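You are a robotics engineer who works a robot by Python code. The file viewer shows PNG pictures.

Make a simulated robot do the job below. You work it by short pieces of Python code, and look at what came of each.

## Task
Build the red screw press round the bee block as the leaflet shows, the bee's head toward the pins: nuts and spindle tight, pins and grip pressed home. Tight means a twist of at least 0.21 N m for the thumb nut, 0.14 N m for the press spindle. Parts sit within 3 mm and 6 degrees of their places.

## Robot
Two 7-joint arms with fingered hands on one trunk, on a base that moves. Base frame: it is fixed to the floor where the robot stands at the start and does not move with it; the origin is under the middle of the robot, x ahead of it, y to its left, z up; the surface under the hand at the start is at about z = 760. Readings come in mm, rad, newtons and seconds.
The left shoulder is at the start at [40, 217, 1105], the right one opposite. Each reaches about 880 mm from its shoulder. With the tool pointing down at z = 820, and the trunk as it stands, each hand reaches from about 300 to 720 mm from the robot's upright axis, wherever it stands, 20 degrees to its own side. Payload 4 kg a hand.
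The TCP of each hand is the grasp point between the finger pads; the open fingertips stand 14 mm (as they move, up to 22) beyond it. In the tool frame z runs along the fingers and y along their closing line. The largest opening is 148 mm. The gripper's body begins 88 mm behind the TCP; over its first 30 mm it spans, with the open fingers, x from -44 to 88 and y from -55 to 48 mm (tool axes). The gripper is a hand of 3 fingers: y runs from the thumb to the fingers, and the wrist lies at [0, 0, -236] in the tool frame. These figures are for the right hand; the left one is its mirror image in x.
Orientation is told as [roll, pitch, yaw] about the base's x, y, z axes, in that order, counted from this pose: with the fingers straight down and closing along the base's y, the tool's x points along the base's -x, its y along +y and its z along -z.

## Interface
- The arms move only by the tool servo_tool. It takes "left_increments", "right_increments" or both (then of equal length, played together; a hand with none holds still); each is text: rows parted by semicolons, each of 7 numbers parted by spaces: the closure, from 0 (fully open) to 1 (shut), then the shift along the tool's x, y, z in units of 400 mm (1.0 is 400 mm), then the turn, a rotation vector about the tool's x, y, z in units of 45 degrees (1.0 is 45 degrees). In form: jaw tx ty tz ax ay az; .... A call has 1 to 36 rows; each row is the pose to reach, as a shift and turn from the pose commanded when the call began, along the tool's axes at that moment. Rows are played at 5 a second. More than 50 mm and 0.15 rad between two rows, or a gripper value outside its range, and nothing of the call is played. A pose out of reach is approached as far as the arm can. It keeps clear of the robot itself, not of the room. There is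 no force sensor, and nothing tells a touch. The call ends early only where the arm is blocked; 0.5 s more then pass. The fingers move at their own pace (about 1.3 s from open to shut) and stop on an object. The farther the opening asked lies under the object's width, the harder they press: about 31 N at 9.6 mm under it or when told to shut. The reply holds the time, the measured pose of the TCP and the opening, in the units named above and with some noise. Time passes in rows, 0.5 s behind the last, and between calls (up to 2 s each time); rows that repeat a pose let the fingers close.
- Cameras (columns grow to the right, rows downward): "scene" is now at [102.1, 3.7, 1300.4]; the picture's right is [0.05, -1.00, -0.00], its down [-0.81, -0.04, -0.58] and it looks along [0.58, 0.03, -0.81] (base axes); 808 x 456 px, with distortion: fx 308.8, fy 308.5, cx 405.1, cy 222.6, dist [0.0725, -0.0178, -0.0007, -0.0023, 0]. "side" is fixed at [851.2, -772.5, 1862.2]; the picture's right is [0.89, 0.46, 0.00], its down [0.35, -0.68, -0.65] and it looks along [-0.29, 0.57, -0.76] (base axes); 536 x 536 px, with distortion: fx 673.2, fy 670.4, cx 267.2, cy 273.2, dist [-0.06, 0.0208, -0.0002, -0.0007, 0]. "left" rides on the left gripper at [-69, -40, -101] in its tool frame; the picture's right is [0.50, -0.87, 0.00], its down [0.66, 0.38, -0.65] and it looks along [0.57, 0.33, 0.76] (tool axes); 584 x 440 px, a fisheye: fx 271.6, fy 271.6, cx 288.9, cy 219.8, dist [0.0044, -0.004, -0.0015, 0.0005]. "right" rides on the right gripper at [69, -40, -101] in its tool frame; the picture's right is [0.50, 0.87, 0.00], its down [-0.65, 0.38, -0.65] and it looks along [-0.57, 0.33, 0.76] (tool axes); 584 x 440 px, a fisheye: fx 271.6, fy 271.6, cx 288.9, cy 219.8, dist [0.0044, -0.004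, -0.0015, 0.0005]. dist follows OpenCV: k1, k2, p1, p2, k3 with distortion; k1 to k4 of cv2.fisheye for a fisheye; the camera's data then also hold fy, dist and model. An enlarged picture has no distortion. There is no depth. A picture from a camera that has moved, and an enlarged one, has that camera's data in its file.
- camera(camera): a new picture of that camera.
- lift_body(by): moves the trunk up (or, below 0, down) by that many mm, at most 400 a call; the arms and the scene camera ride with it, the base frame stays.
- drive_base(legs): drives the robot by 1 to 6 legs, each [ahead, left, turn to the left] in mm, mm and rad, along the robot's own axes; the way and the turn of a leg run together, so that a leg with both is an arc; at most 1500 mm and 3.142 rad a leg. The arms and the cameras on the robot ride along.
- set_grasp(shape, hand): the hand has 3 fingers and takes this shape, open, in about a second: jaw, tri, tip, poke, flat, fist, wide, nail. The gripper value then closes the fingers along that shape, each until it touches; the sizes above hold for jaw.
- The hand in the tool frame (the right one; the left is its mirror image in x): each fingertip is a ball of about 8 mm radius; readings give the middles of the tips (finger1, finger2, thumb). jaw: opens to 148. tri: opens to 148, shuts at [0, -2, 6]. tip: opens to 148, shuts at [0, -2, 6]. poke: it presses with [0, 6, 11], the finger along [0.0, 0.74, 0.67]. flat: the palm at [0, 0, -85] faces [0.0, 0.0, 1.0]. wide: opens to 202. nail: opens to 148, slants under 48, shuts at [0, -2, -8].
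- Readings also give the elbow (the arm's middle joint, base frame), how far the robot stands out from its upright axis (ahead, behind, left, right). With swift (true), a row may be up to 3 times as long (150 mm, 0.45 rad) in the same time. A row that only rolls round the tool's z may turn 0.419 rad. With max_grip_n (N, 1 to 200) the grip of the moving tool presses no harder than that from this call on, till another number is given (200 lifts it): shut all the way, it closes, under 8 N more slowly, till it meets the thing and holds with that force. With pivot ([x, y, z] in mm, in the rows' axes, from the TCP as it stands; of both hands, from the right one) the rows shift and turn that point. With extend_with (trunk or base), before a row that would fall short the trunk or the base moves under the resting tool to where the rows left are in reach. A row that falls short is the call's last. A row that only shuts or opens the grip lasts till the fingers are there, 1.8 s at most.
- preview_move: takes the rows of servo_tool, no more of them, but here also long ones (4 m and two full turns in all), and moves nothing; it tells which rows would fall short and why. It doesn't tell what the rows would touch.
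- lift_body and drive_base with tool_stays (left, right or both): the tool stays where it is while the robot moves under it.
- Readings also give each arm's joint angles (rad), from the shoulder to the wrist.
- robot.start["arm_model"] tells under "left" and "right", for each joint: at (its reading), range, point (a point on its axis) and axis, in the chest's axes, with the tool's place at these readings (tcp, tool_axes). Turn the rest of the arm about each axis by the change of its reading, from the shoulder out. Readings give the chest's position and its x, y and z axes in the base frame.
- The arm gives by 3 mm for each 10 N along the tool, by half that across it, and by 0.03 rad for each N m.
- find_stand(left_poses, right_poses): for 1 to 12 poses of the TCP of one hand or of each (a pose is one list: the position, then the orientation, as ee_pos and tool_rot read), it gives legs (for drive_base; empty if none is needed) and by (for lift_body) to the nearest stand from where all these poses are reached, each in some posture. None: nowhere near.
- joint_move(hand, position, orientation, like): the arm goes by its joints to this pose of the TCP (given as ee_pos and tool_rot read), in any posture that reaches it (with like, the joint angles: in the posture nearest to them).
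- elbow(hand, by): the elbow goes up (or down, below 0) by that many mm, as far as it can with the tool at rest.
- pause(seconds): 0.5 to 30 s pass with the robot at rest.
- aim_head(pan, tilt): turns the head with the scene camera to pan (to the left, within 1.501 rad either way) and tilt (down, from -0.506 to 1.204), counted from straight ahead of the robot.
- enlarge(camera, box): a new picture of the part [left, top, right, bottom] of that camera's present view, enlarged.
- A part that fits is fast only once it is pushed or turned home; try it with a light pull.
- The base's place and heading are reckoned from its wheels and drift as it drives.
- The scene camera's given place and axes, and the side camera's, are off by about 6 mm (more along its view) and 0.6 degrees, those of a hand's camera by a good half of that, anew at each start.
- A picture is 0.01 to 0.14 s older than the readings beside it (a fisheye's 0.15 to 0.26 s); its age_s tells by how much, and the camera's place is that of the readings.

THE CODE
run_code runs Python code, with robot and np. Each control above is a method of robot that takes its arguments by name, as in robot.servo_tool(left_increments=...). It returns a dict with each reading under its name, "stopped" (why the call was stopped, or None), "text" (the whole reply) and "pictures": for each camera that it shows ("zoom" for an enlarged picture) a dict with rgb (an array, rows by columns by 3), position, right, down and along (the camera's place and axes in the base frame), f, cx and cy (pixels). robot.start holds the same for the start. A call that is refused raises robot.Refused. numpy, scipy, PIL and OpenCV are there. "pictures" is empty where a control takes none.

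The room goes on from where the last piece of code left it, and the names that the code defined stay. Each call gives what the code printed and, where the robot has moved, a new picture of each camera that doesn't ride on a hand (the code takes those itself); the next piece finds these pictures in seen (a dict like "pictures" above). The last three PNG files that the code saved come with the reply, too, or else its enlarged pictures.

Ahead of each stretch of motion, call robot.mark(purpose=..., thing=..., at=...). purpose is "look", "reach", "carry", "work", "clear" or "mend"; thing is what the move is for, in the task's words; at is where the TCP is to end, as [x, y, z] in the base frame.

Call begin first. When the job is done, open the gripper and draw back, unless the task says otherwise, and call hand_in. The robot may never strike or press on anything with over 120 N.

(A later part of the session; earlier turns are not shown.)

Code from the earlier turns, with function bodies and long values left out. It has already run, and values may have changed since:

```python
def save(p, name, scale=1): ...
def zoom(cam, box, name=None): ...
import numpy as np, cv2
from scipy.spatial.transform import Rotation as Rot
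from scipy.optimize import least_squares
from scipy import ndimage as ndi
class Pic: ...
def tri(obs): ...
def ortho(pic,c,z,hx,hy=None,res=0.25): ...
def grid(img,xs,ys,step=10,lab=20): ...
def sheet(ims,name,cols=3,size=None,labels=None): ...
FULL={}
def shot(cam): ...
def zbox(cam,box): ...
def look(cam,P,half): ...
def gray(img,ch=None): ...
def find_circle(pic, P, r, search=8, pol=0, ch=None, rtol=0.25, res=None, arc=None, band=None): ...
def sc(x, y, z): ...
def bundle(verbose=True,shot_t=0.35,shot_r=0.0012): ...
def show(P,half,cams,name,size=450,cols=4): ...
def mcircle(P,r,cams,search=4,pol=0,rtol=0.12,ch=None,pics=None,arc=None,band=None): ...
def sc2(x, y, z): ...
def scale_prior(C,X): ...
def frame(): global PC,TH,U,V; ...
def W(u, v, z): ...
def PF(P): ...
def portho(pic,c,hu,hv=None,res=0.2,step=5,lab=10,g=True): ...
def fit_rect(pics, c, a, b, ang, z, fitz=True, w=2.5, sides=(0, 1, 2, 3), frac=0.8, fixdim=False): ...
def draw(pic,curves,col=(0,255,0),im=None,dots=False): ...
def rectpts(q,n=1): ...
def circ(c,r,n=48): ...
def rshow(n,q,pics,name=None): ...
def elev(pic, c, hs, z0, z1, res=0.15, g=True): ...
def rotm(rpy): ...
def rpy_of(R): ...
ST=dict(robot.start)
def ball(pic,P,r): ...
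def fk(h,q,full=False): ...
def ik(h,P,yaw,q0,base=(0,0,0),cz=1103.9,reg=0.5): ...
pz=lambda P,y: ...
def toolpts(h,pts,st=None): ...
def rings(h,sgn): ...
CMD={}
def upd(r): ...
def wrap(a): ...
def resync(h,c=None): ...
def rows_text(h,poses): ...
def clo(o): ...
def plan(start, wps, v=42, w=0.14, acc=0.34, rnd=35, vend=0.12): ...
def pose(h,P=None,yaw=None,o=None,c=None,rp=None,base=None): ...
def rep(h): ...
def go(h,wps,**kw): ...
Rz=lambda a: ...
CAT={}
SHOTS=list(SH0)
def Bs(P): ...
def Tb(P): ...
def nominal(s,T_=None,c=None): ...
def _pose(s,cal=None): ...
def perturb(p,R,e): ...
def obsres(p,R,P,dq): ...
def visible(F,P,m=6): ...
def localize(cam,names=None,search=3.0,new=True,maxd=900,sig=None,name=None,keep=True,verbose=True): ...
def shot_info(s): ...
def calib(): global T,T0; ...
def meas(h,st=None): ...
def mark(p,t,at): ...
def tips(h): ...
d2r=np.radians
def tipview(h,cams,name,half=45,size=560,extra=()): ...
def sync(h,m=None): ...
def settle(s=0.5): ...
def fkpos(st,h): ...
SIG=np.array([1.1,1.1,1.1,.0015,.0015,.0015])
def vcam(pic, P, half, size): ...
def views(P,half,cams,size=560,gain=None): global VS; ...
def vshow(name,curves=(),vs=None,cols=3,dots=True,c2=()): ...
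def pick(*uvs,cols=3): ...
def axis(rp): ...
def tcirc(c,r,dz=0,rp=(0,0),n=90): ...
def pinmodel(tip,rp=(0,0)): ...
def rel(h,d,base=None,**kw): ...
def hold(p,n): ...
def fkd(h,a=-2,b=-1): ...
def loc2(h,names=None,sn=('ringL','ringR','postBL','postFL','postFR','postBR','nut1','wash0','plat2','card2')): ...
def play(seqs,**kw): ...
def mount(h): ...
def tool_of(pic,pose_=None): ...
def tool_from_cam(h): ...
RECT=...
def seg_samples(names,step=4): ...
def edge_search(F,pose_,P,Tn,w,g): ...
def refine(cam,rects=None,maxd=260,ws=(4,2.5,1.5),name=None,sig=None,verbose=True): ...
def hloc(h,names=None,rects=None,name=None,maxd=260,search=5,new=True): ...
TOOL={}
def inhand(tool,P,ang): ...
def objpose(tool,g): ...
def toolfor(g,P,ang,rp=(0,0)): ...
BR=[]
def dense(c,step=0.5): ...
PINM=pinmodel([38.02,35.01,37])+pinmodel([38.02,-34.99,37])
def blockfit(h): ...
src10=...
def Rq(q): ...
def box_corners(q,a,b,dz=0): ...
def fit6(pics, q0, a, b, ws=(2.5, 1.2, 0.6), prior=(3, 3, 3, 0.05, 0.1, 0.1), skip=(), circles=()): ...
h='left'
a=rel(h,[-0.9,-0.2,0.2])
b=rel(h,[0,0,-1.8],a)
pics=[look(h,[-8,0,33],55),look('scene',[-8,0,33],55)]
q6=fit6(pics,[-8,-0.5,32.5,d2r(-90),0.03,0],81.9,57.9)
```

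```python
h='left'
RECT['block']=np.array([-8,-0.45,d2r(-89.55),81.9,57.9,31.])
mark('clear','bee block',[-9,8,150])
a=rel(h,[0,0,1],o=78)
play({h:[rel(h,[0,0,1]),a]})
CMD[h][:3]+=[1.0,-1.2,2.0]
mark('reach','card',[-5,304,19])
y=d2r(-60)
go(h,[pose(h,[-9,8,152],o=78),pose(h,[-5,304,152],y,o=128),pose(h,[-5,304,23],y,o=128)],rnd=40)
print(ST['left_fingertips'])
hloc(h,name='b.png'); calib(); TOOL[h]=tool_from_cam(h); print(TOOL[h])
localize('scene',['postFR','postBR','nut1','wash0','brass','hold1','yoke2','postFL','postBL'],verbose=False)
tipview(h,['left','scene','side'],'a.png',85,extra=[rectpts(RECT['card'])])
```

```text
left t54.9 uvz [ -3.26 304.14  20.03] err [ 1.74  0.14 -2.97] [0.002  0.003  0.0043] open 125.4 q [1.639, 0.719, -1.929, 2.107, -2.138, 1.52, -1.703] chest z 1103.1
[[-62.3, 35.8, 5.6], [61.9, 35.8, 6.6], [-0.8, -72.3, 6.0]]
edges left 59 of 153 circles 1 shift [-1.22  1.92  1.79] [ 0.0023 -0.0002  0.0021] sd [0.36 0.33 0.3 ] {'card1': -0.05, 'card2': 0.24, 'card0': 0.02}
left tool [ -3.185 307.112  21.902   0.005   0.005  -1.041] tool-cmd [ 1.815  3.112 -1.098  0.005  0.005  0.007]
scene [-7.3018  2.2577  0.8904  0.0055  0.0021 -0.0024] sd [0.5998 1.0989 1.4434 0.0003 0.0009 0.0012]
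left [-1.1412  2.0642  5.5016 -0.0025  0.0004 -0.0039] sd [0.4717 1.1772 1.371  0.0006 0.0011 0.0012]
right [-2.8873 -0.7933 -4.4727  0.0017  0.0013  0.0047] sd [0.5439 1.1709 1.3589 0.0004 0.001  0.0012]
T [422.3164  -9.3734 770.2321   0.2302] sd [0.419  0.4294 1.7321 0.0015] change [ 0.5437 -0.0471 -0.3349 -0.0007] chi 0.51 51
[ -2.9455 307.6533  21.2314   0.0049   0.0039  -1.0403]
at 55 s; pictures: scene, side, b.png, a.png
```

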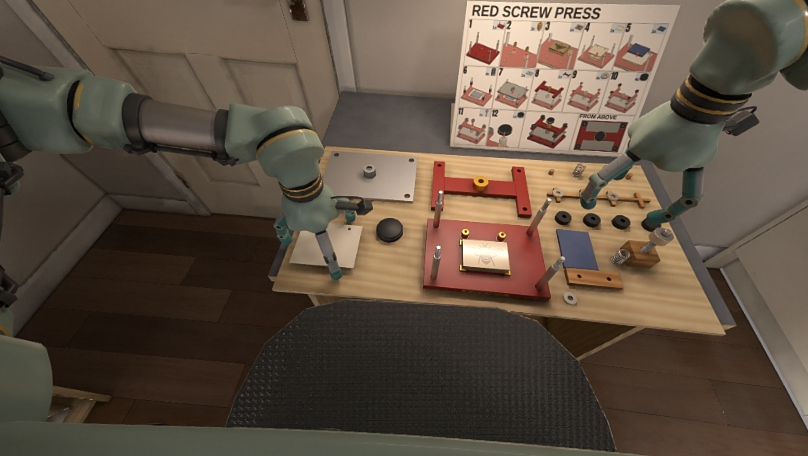

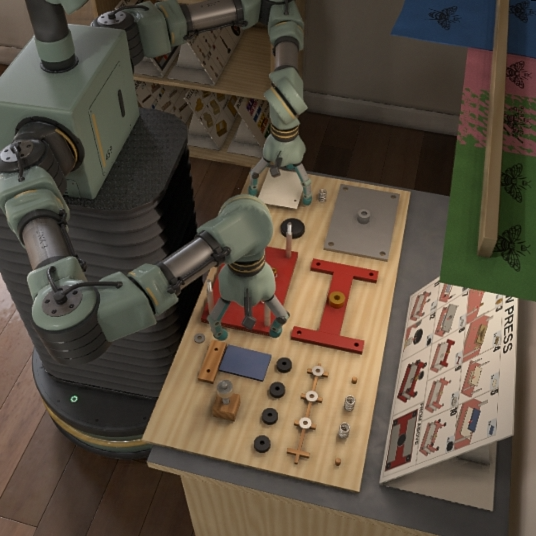

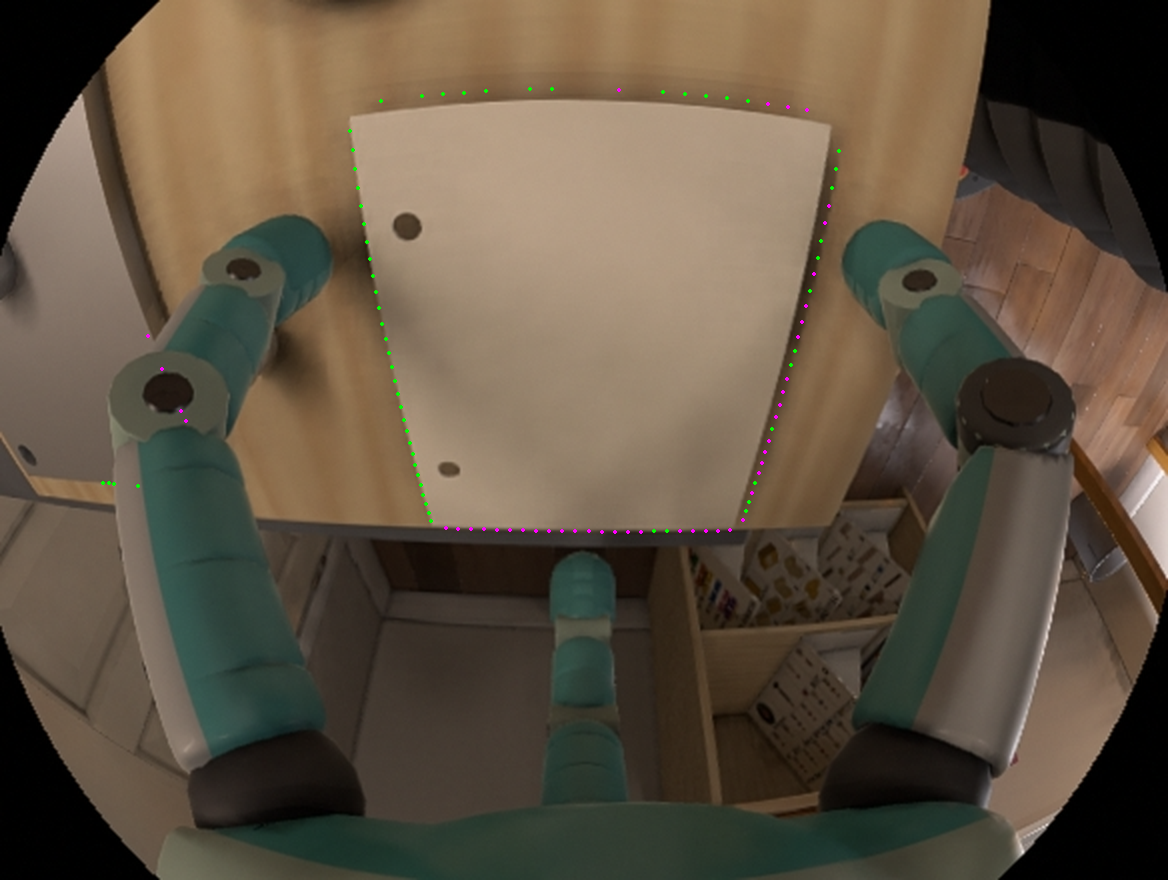

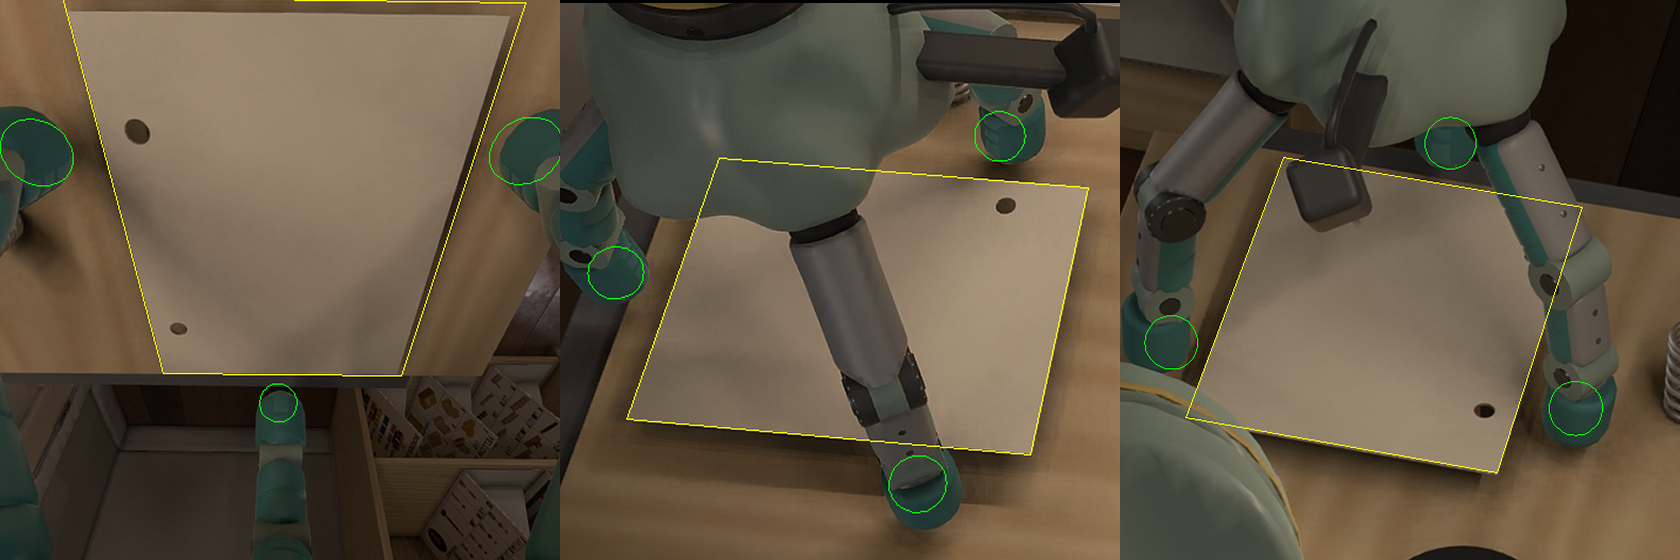

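```python
SHOTS[:]=[s for s in SHOTS if s['pic'].key!=FULL['left'].key]; calib()
settle(); rep(h); print(ST['left_fingertips'])
localize(h,['card1','card2','plat1','plat4','boss'],search=8,sig=SIG*4,keep=False,name='c.png'); print(tool_from_cam(h))
refine(h,['card','platen'],name='b.png'); TOOL[h]=tool_from_cam(h); print(TOOL[h])
localize('scene',['postFR','postBR','nut1','wash0','brass','hold1','yoke2','postFL','postBL'],verbose=False)
tipview(h,['left','scene','side'],'a.png',85,extra=[rectpts(RECT['card'])])
```

```text
scene [-7.5239  2.0394  0.9366  0.0055  0.0021 -0.0023] sd [0.6077 1.1099 1.4446 0.0003 0.001  0.0013]
left [-1.3671  1.8483  5.3287 -0.0024  0.0003 -0.0037] sd [0.5015 1.1852 1.3821 0.0006 0.0012 0.0013]
right [-3.0827 -0.6479 -4.4689  0.0017  0.0012  0.0048] sd [0.5532 1.174  1.3636 0.0004 0.0011 0.0012]
T [422.4295  -9.136  770.3253   0.2301] sd [0.4317 0.4487 1.7334 0.0016] change [ 0.1131  0.2374  0.0932 -0.0001] chi 0.48 51
left t55.4 uvz [ -4.42 303.96  20.37] err [ 1.5  -0.   -2.87] [0.002  0.003  0.0043] open 125.4 q [1.639, 0.719, -1.929, 2.107, -2.138, 1.518, -1.703] chest z 1103.1
[[-62.3, 35.8, 5.6], [61.9, 35.8, 6.6], [-0.8, -72.3, 6.0]]
loc left 2 shift [-1.01  0.17 -0.43] [-0.      0.0001  0.0004] res 0.00 ['card1', 'plat4']
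[ -3.9863 304.9663  19.88     0.004    0.0026  -1.0414]
edges left 120 of 154 circles 2 shift [-1.16  0.45 -0.42] [-0.0009 -0.0002 -0.0004] sd [0.11 0.25 0.2 ] {'platen2': 0.06, 'card3': -0.18, 'card1': 0.14, 'card2': -0.22, 'card0': 0.14}
[ -4.041  305.162   19.8347   0.0039   0.0017  -1.0422]
at 55 s; pictures: scene, side, c.png, b.png, a.png
```

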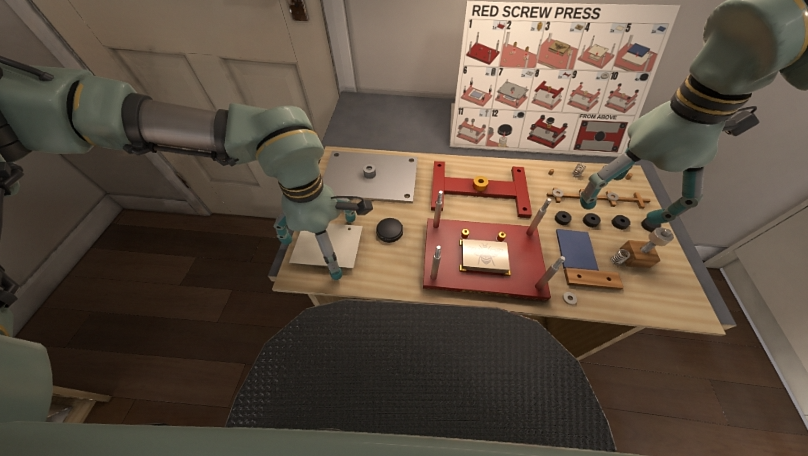

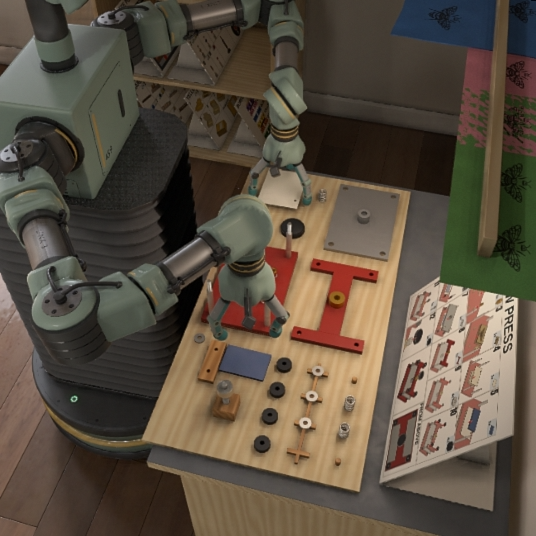

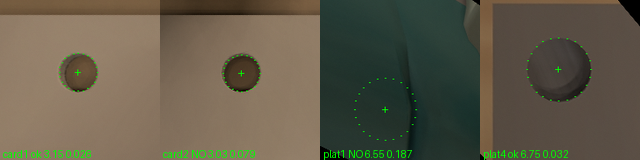

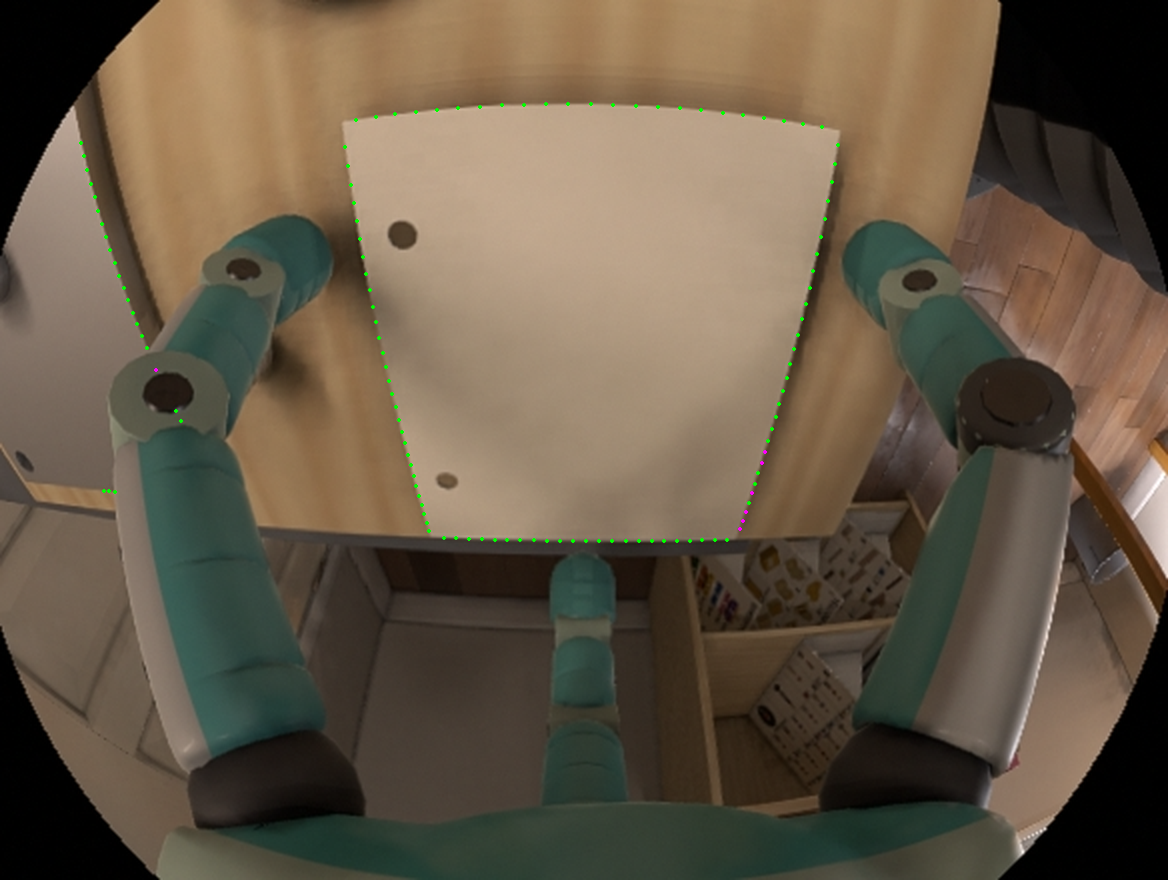

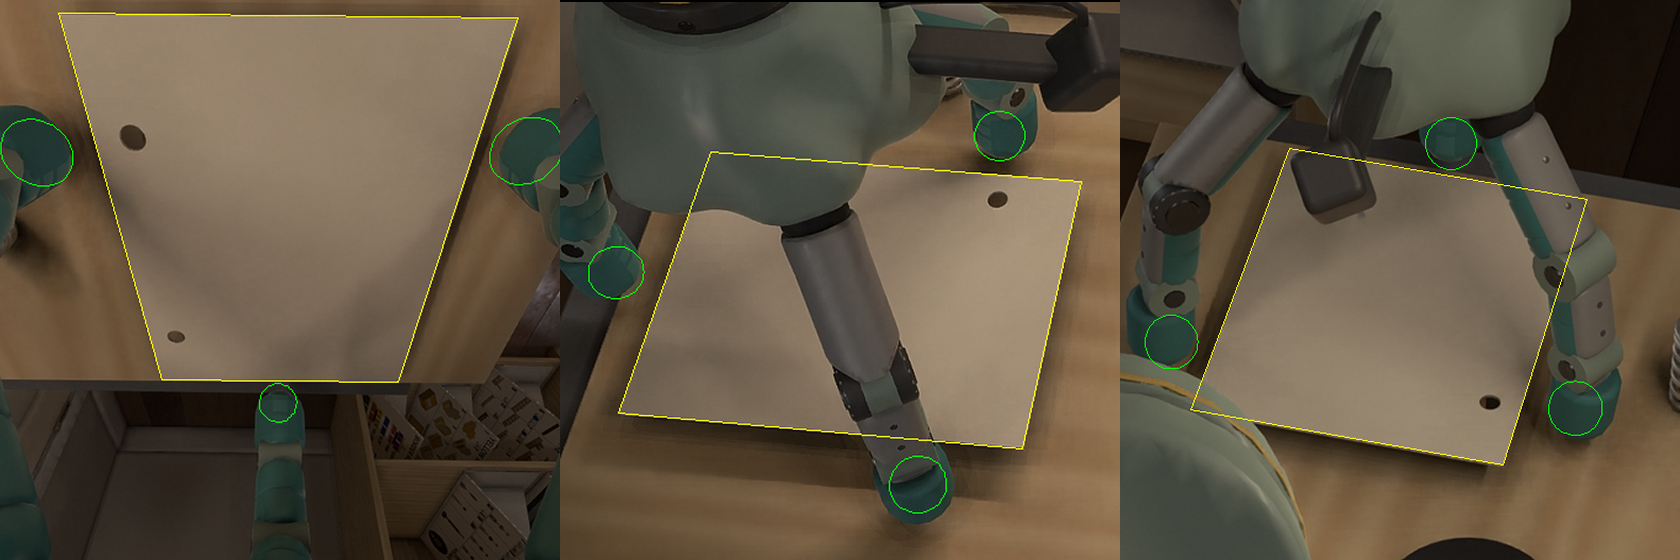

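```python
_plan=plan
def plan(start,wps,soft=True,**kw):
    s=_plan(start,wps,**kw)
    if soft and kw.get('vend',0.12)<0.5:
        prev=s[-2] if len(s)>1 else np.array(start,float); d=s[-1]-prev; n=np.linalg.norm(d[:3])
        if n>0.4: s=s[:-1]+[s[-1]-d*min(0.3,0.25/n),s[-1]]
    return s
h='left'
mark('reach','card',[-5,304,19])
a=rel(h,[-0.1,-1.0,-0.8],o=117); b=pose(h,c=1,base=a)
play({h:[a,a,b]},max_grip_n=3); rep(h); print(ST['left_fingertips'])
card=RECT.pop('card'); CAT.pop('card1'); CAT.pop('card2')
localize('scene',['postFR','postBR','nut1','wash0','brass','hold1','yoke2','postFL','postBL'],verbose=False)
pics=[look(k,[-5,300,15],80) for k in ['scene','side']]
q6=fit6(pics,[-4.93,300,15,0,0,0],95.1,120.1)
views([-5,300,15],80,['left','scene','side']); vshow('a.png',[box_corners(q6,95.1,120.1)],vs=VS[1:],dots=False,cols=2)
shot('left'); save({'rgb':FULL['left'].rgb},'b.png',1.5)
```

```text
left t57.0 uvz [ -5.1  303.7   20.67] err [ 0.93  0.74 -1.77] [0.002  0.003  0.0043] open 105.0 q [1.637, 0.717, -1.929, 2.108, -2.142, 1.518, -1.698] chest z 1103.1
[[-53.6, 31.2, 6.9], [49.5, 28.7, 6.1], [0.4, -63.3, 5.8]]
fit6 [ -5.48 298.66  15.21] [-0.29 -0.05 -0.32] sd [0.03 0.12 0.09] [0.05 0.12 0.11] n 153 177
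at 57 s; pictures: scene, side, a.png, b.png
```

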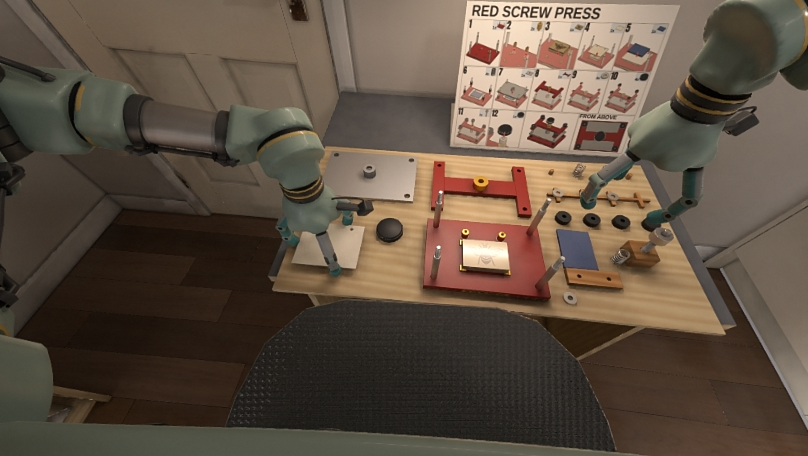

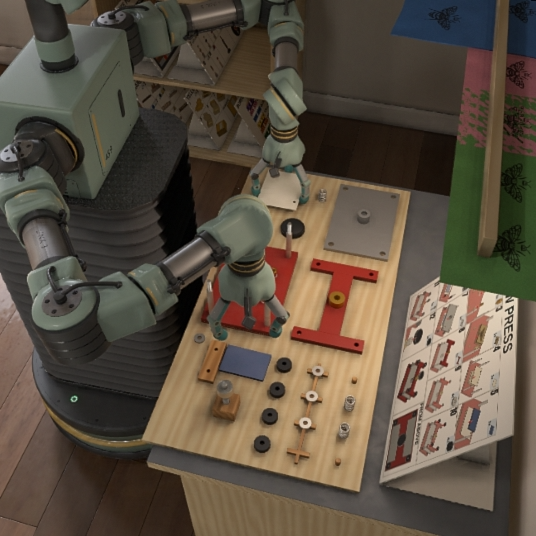

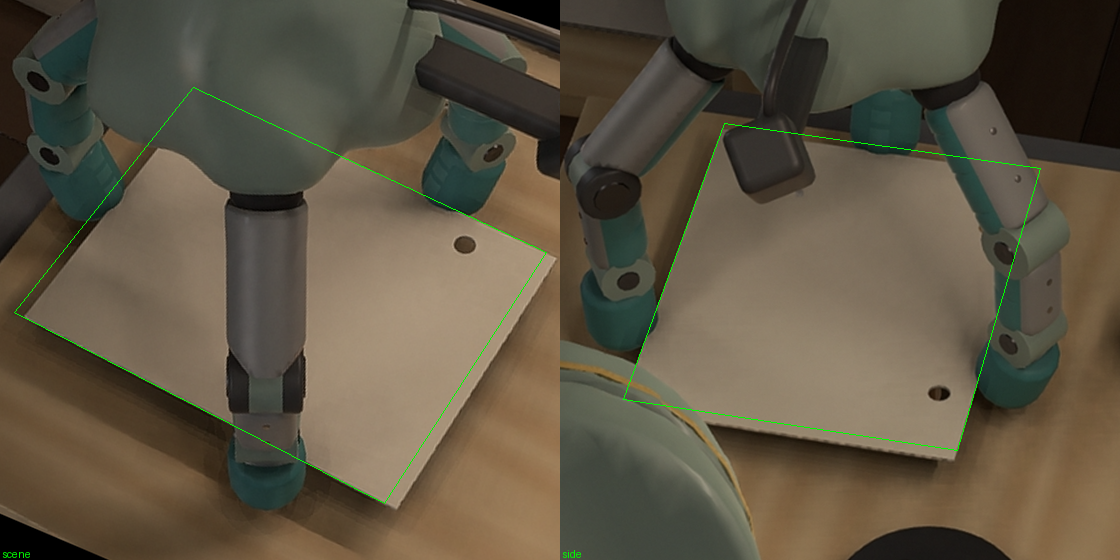

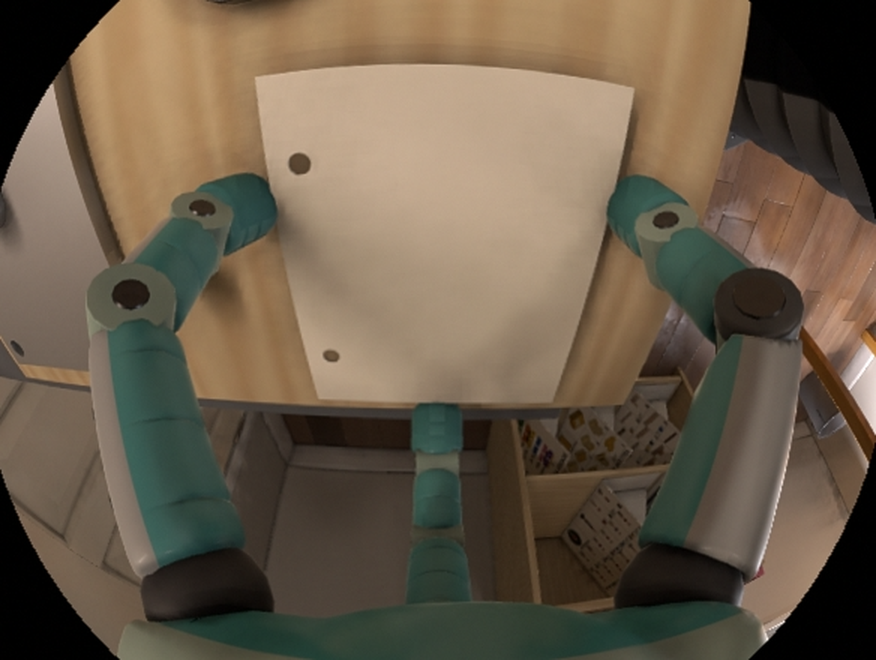

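```python
pics=[look(k,[-5,296,15],80) for k in ['scene','side']]
q6=fit6(pics,[-5.4,295.5,15,0,0,0],95.1,120.1)
h='left'
mark('carry','card',[0,8,37])
go(h,[rel(h,[0,0,22])],v=8,acc=0.5); print(ST['left_fingertips'])
localize('scene',['postFR','postBR','nut1','wash0','brass','hold1','yoke2','postFL','postBL'],verbose=False)
pics=[look(k,[-5,296,37],80) for k in ['scene','side']]
q7=fit6(pics,q6+[0,0,22,0,0,0],95.1,120.1)
views([-5,296,37],80,['scene','side']); vshow('a.png',[box_corners(q7,95.1,120.1)],dots=False,cols=2)
shot('left'); save({'rgb':FULL['left'].rgb},'b.png',1.5)
```

```text
fit6 [ -5.5  295.36  15.22] [-0.29  0.35 -0.48] sd [0.04 0.05 0.08] [0.05 0.08 0.1 ] n 225 279
left t58.4 uvz [ -6.44 302.79  41.87] err [-0.42 -0.17 -2.57] [0.001  0.002  0.0053] open 104.2 q [1.682, 0.723, -1.911, 2.124, -2.101, 1.55, -1.714] chest z 1103.1
[[-53.6, 31.2, 6.9], [49.5, 28.7, 6.1], [0.4, -63.3, 5.8]]
fit6 [ -5.91 294.16  36.99] [-0.4   0.76 -0.71] sd [0.03 0.05 0.07] [0.05 0.08 0.09] n 223 292
at 58 s; pictures: scene, side, a.png, b.png
```

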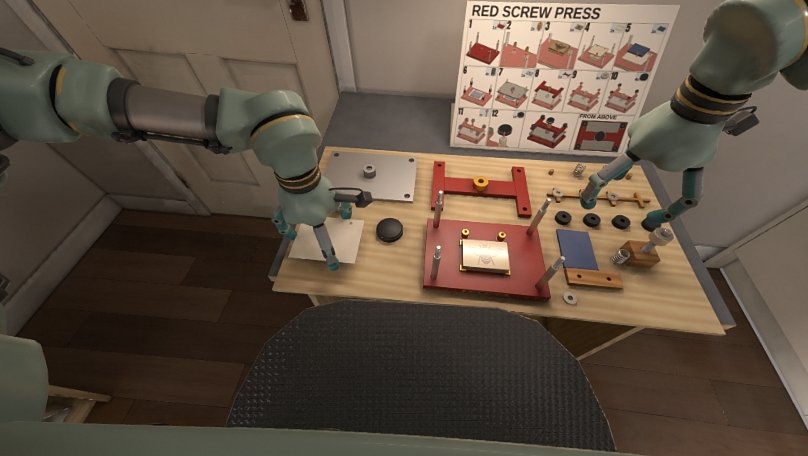

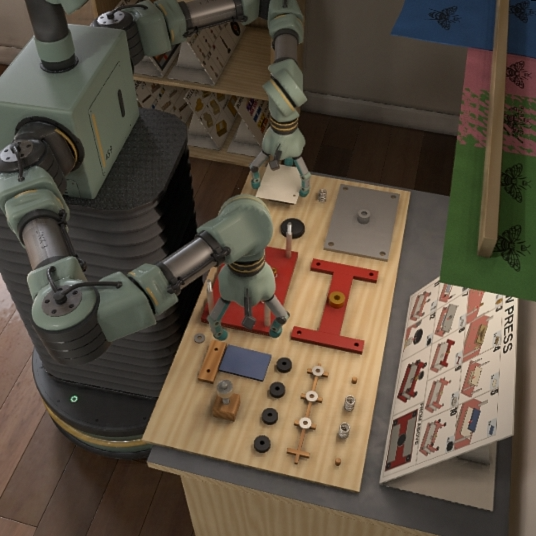

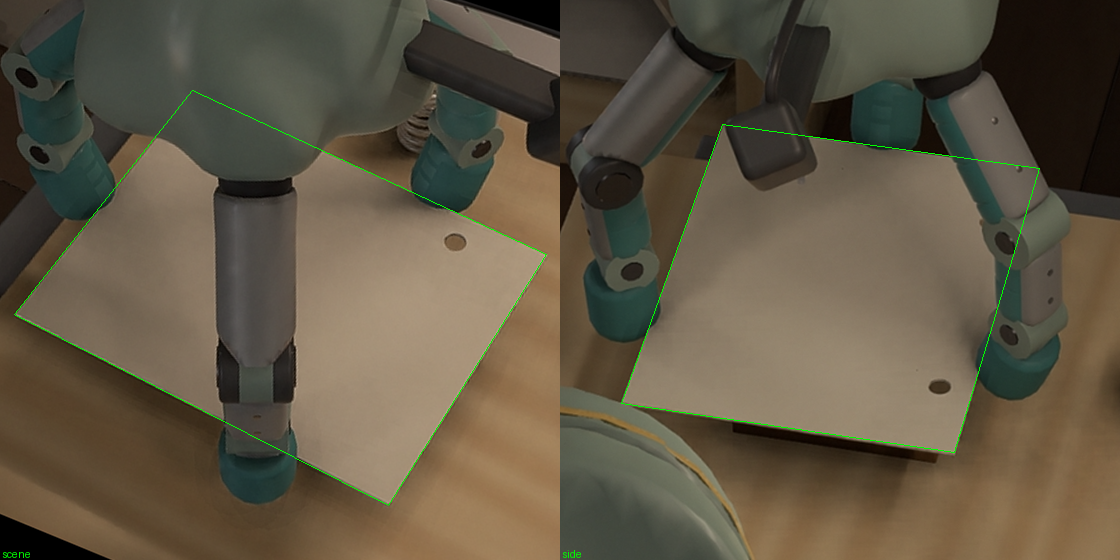

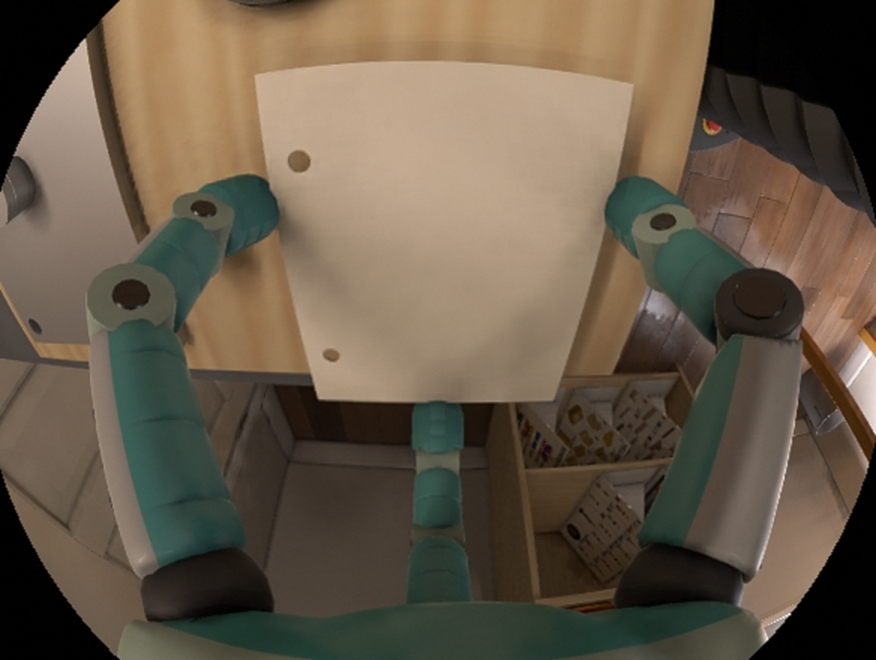

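```python
h='left'
c0=CMD[h].copy(); e=rel(h,[5.91,-294.16,5.5]); e[5]+=d2r(0.4)
a=c0.copy(); a[2]=155; b=e.copy(); b[2]=155
go(h,[a,b,e],v=34,rnd=35); print(ST['left_fingertips'])
SN=['postFR','postBR','nut1','wash0','brass','hold1','yoke2','plat1','plat2','nut3']
RECT.pop('block',None)
localize('scene',SN,verbose=False)
hloc(h,name='b.png')
def cardfit(q0):
    pics=[look(k,q0[:3],85) for k in ['left','scene']]
    q=fit6(pics,q0,95.1,120.1); H=[q[:3]+Rq(q)@[38,s*35,0] for s in (1,-1)]; print(np.round(H,2)); return q,H
q7,H=cardfit(np.array([0,0,42.5,0,0.013,-0.012]))
vs=[views(H[0],14,['left'],420)[0],views(H[1],14,['left'],420)[0],views(H[0],14,['scene'],420)[0],views(H[1],14,['scene'],420)[0]]
vshow('a.png',PINM,vs,cols=4,c2=[circ(x,3.1) for x in H]+[dense(box_corners(q7,95.1,120.1))])
```

```text
left t62.5 uvz [-0.41  8.45 49.77] err [-0.3  -0.35 -0.17] [ 0.004   0.001  -0.0027] open 104.9 q [1.634, -0.079, -1.798, 1.625, -2.0, 1.597, -1.44] chest z 1104.5
[[-52.6, 30.3, 5.7], [49.5, 28.7, 6.1], [0.4, -63.3, 5.8]]
edges left 66 of 132 circles 4 shift [ 0.95  0.81 -0.39] [-0.      0.0001 -0.0015] sd [0.22 0.19 0.12] {'base3': -0.13, 'base2': -0.03, 'base0': 0.33}
left tool [-0.761 10.377 49.529  0.001  0.003 -1.042] tool-cmd [-0.644  1.577 -0.413  0.001  0.003 -0.003]
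fit6 [-1.85  0.57 45.36] [-0.68  0.17 -0.97] sd [0.04 0.04 0.07] [0.05 0.09 0.1 ] n 249 325
[[ 36.56  35.12  46.11]
 [ 35.73 -34.88  45.89]]
at 62 s; pictures: scene, side, b.png, a.png
```

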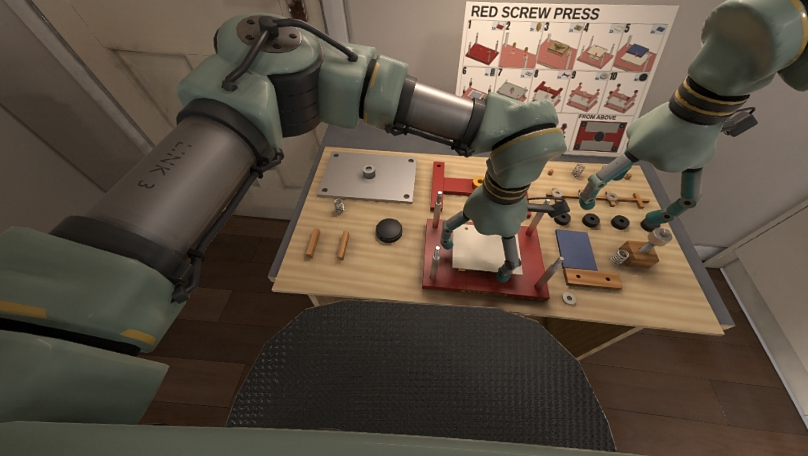

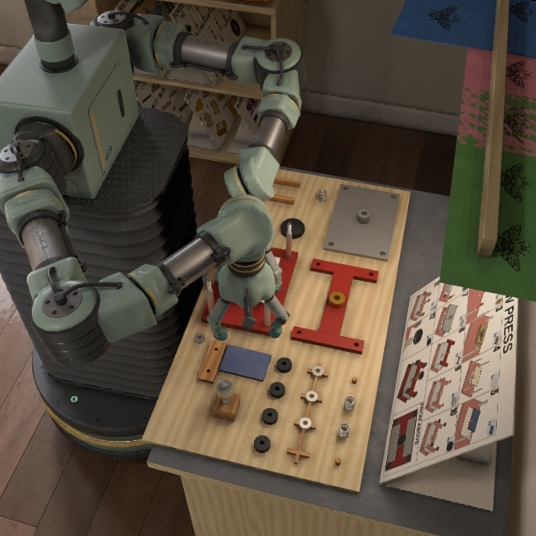

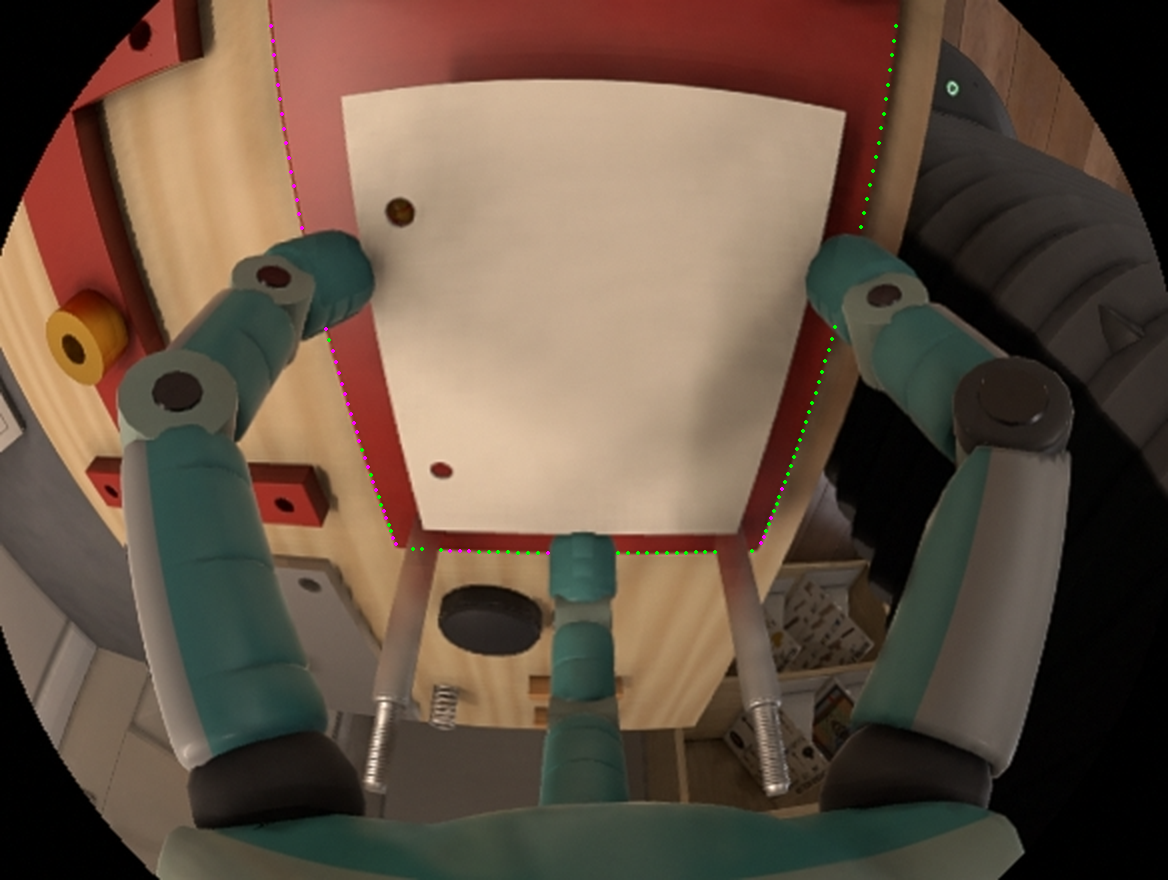

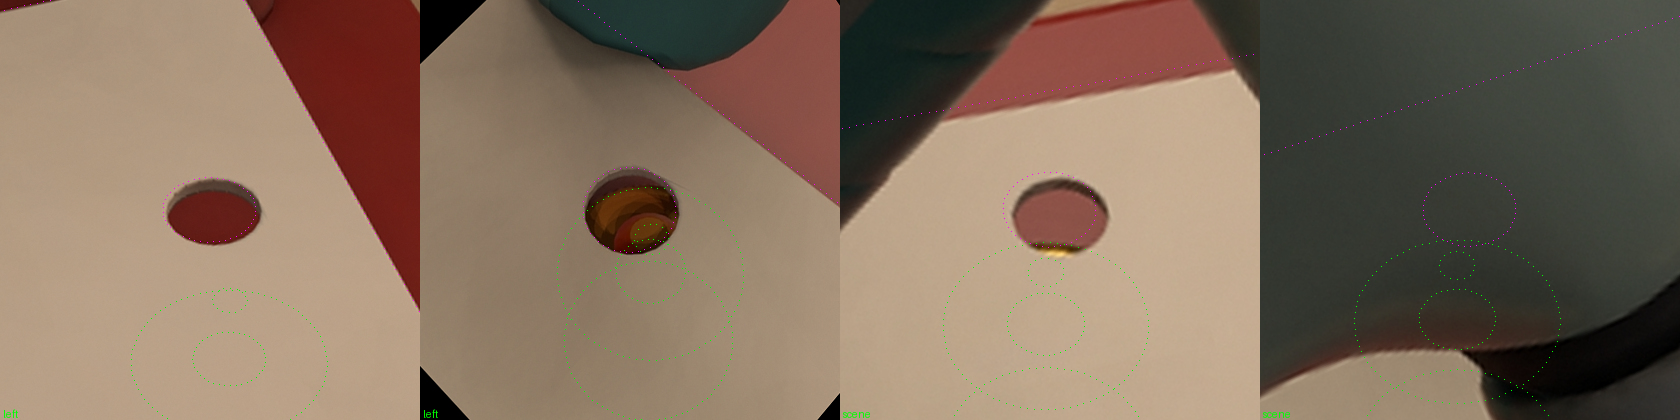

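```python
def chan(rgb,s=0.5):
    a=ndi.gaussian_filter(rgb.astype(np.float32),(s,s,0))+6
    return a
_edge_search=edge_search
def edge_search(F,pose_,P,Tn,w,g,red=None):
    uv=F.proj(P,pose_); t=F.proj(P+Tn*0.5,pose_)-uv; t/=np.linalg.norm(t,axis=1)[:,None]; n=np.stack([-t[:,1],t[:,0]],1)
    s=np.arange(-w-1.5,w+1.51,0.1); prof=0
    for off in (-1.5,0,1.5):
        Q=uv[:,None]+s[None,:,None]*n[:,None]+off*t[:,None]
        prof=prof+np.stack([ndi.map_coordinates(g[...,i],[Q[...,1],Q[...,0]],order=1,mode='nearest') for i in range(3)],-1)/3
    D=ndi.gaussian_filter1d(prof,5,axis=1,order=1)*10; d=np.linalg.norm(D,axis=2)
    pk=(d[:,1:-1]>=d[:,2:])&(d[:,1:-1]>=d[:,:-2])&(np.abs(s[1:-1])<=w); sc=np.where(pk,d[:,1:-1]*np.exp(-0.5*(s[1:-1]/(0.8*w))**2),0)
    j=sc.argmax(1); ok=sc.max(1)>2.5
    teal=((prof[...,1]>prof[...,0]*1.25)&(prof[...,1]>prof[...,2]*0.95)).any(1)
    return uv+n*s[1:-1][j][:,None],ok&~teal
q_h=fit6([look('left',q7[:3],85)],q7,95.1,120.1)
for z in (44.5,45.3): q_s=fit6([look('scene',q7[:3],85)],np.r_[q_h[:2],z,q_h[3:]],95.1,120.1,prior=(3,3,.01,.05,.001,.001))
localize('left',['brass','yoke2','yoke4','yoke1','plat2','postBL','postFL'],search=3,new=False,keep=False,name='c.png'); print(tool_from_cam('left'))
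q_h=fit6([look('left',q7[:3],85)],q7,95.1,120.1)
```

```text
fit6 [-1.51  0.62 45.37] [-0.77  0.44 -0.23] sd [0.06 0.05 0.07] [0.05 0.08 0.14] n 189 190
fit6 [-1.87  0.03 44.5 ] [-0.55  0.45 -0.25] sd [0.08 0.05 0.01] [0.09 0.05 0.06] n 121 137
fit6 [-2.26  0.24 45.3 ] [-0.43  0.46 -0.25] sd [0.06 0.06 0.01] [0.07 0.05 0.05] n 110 137
loc left 5 shift [ 0.75  0.78 -0.67] [ 0.0001 -0.0017 -0.0014] res 0.04 ['brass', 'yoke2', 'yoke4', 'yoke1', 'plat2']
[-0.7906 10.3603 49.247   0.003   0.0018 -1.0421]
fit6 [-1.53  0.6  45.08] [-0.77  0.44 -0.32] sd [0.06 0.05 0.07] [0.05 0.08 0.14] n 189 190
at 62 s; pictures: c.png
```

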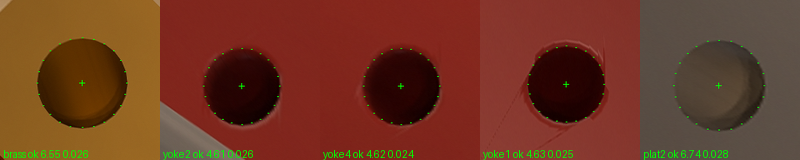

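```python
h='left'
a=rel(h,[1.6,-0.1,-3.5]); a[5]+=d2r(0.6); b=rel(h,[0,0,-1.5],a); c=rel(h,[0,0,-0.1],b)
play({h:[a,b,c]}); rep(h); print(fkd(h))
localize('scene',SN,verbose=False)
localize('left',['brass','yoke2','yoke4','yoke1','plat2'],search=4); print(tool_from_cam('left'))
q_h=fit6([look('left',[0,0,39],85)],[0,0,39.2,0,0.007,-0.005],95.1,120.1)
q_s=fit6([look('scene',[0,0,39],85)],q_h,95.1,120.1,prior=(3,3,.01,.05,.001,.001))
H=[q_h[:3]+Rq(q_h)@[38,s*35,0] for s in (1,-1)]; print(np.round(H,2))
vs=[views(H[0],12,['left'],520,0.7)[0],views(H[1],12,['left'],520,0.7)[0],views(H[0],12,['scene'],520,0.7)[0]]
vshow('a.png',PINM,vs,cols=3,c2=[circ(x,3.1) for x in H]+[dense(box_corners(q_h,95.1,120.1))])
```

```text
left t63.5 uvz [ 0.94  8.55 44.47] err [-0.54 -0.15 -0.37] [ 0.001   0.003  -0.0042] open 104.9 q [1.623, -0.082, -1.805, 1.609, -2.002, 1.592, -1.44] chest z 1104.5
[ 2.33 -0.26 -5.8 ]
loc left 5 shift [-1.16  0.03 -1.68] [-0.0014 -0.0021 -0.0013] res 0.04 ['brass', 'yoke2', 'yoke4', 'yoke1', 'plat2']
[ 1.8381  9.1998 43.2443  0.0033  0.0031 -1.033 ]
fit6 [ 1.19 -0.55 39.06] [-0.25  0.53 -0.29] sd [0.06 0.05 0.07] [0.05 0.08 0.14] n 189 190
fit6 [ 1.07 -0.62 39.06] [-0.11  0.54 -0.31] sd [0.07 0.04 0.01] [0.08 0.05 0.05] n 132 134
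[[ 39.34  34.28  39.57]
 [ 39.04 -35.71  38.93]]
at 64 s; pictures: scene, side, a.png
```

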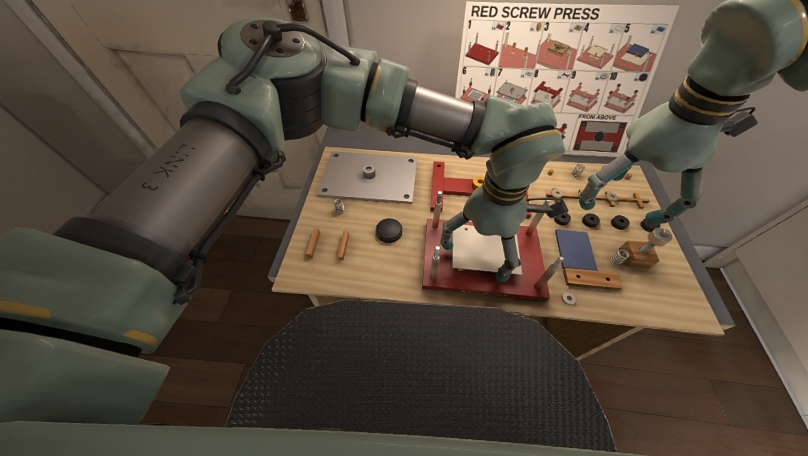

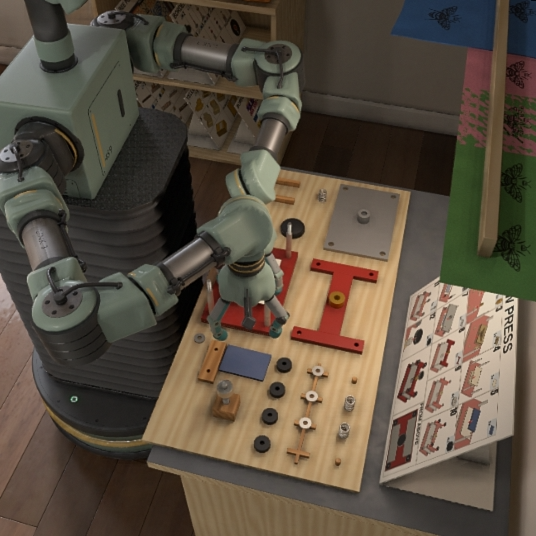

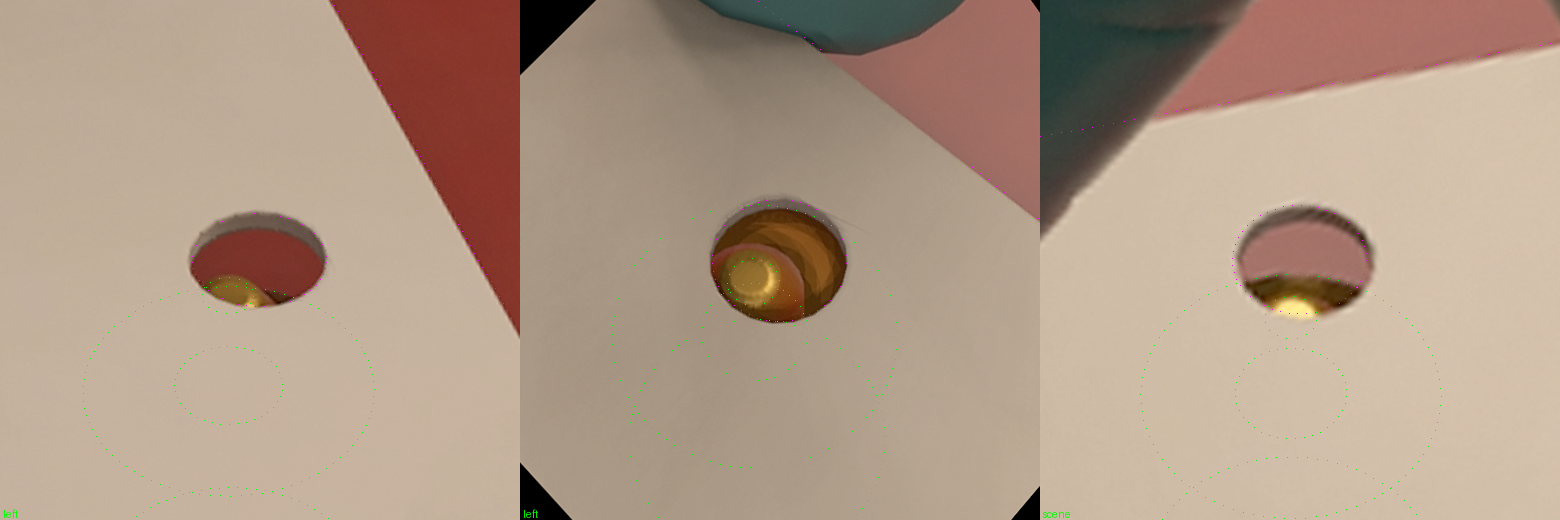

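```python
h='left'
a=rel(h,[-1.05,0.55,-0.6]); a[5]+=d2r(0.15); b=rel(h,[0,0,-2.4],a); c=rel(h,[0,0,-0.1],b)
play({h:[a,b,c]}); rep(h); print(fkd(h))
def cardcheck(z):
    localize('scene',SN,verbose=False)
    localize('left',['brass','yoke2','yoke4','yoke1','plat2'],search=4); print(tool_from_cam('left'))
    q_h=fit6([look('left',[0,0,z],85)],[0,0,z,0,0.007,-0.005],95.1,120.1)
    q_s=fit6([look('scene',[0,0,z],85)],q_h,95.1,120.1,prior=(3,3,.01,.05,.001,.001))
    H=[q_h[:3]+Rq(q_h)@[38,s*35,0] for s in (1,-1)]; print(np.round(H,2))
    vs=[views(H[0],12,['left'],520,0.7)[0],views(H[1],12,['left'],520,0.7)[0],views(H[0],12,['scene'],520,0.7)[0]]
    vshow('a.png',[],vs,cols=3,c2=[circ(x,3.1) for x in H]+[dense(box_corners(q_h,95.1,120.1))]); return q_h
q_h=cardcheck(36)
```

```text
left t64.4 uvz [ 0.96  9.06 40.27] err [ 0.53 -0.19 -1.47] [-0.003  -0.001   0.0012] open 104.9 q [1.614, -0.077, -1.806, 1.614, -2.009, 1.583, -1.428] chest z 1104.5
[-0.4   0.24 -3.53]
loc left 5 shift [-0.91 -0.1  -0.57] [-0.0052 -0.002   0.0002] res 0.03 ['brass', 'yoke2', 'yoke4', 'yoke1', 'plat2']
[ 1.0732 10.4508 39.9583 -0.0008 -0.0034 -1.0256]
fit6 [ 0.45  0.49 35.97] [ 0.12  0.19 -0.63] sd [0.06 0.05 0.07] [0.05 0.08 0.13] n 190 190
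fit6 [ 0.1   0.7  35.97] [ 0.29  0.21 -0.65] sd [0.07 0.05 0.01] [0.09 0.05 0.05] n 112 134
[[ 38.37  35.57  36.51]
 [ 38.52 -34.43  36.28]]
at 64 s; pictures: scene, side, a.png
```

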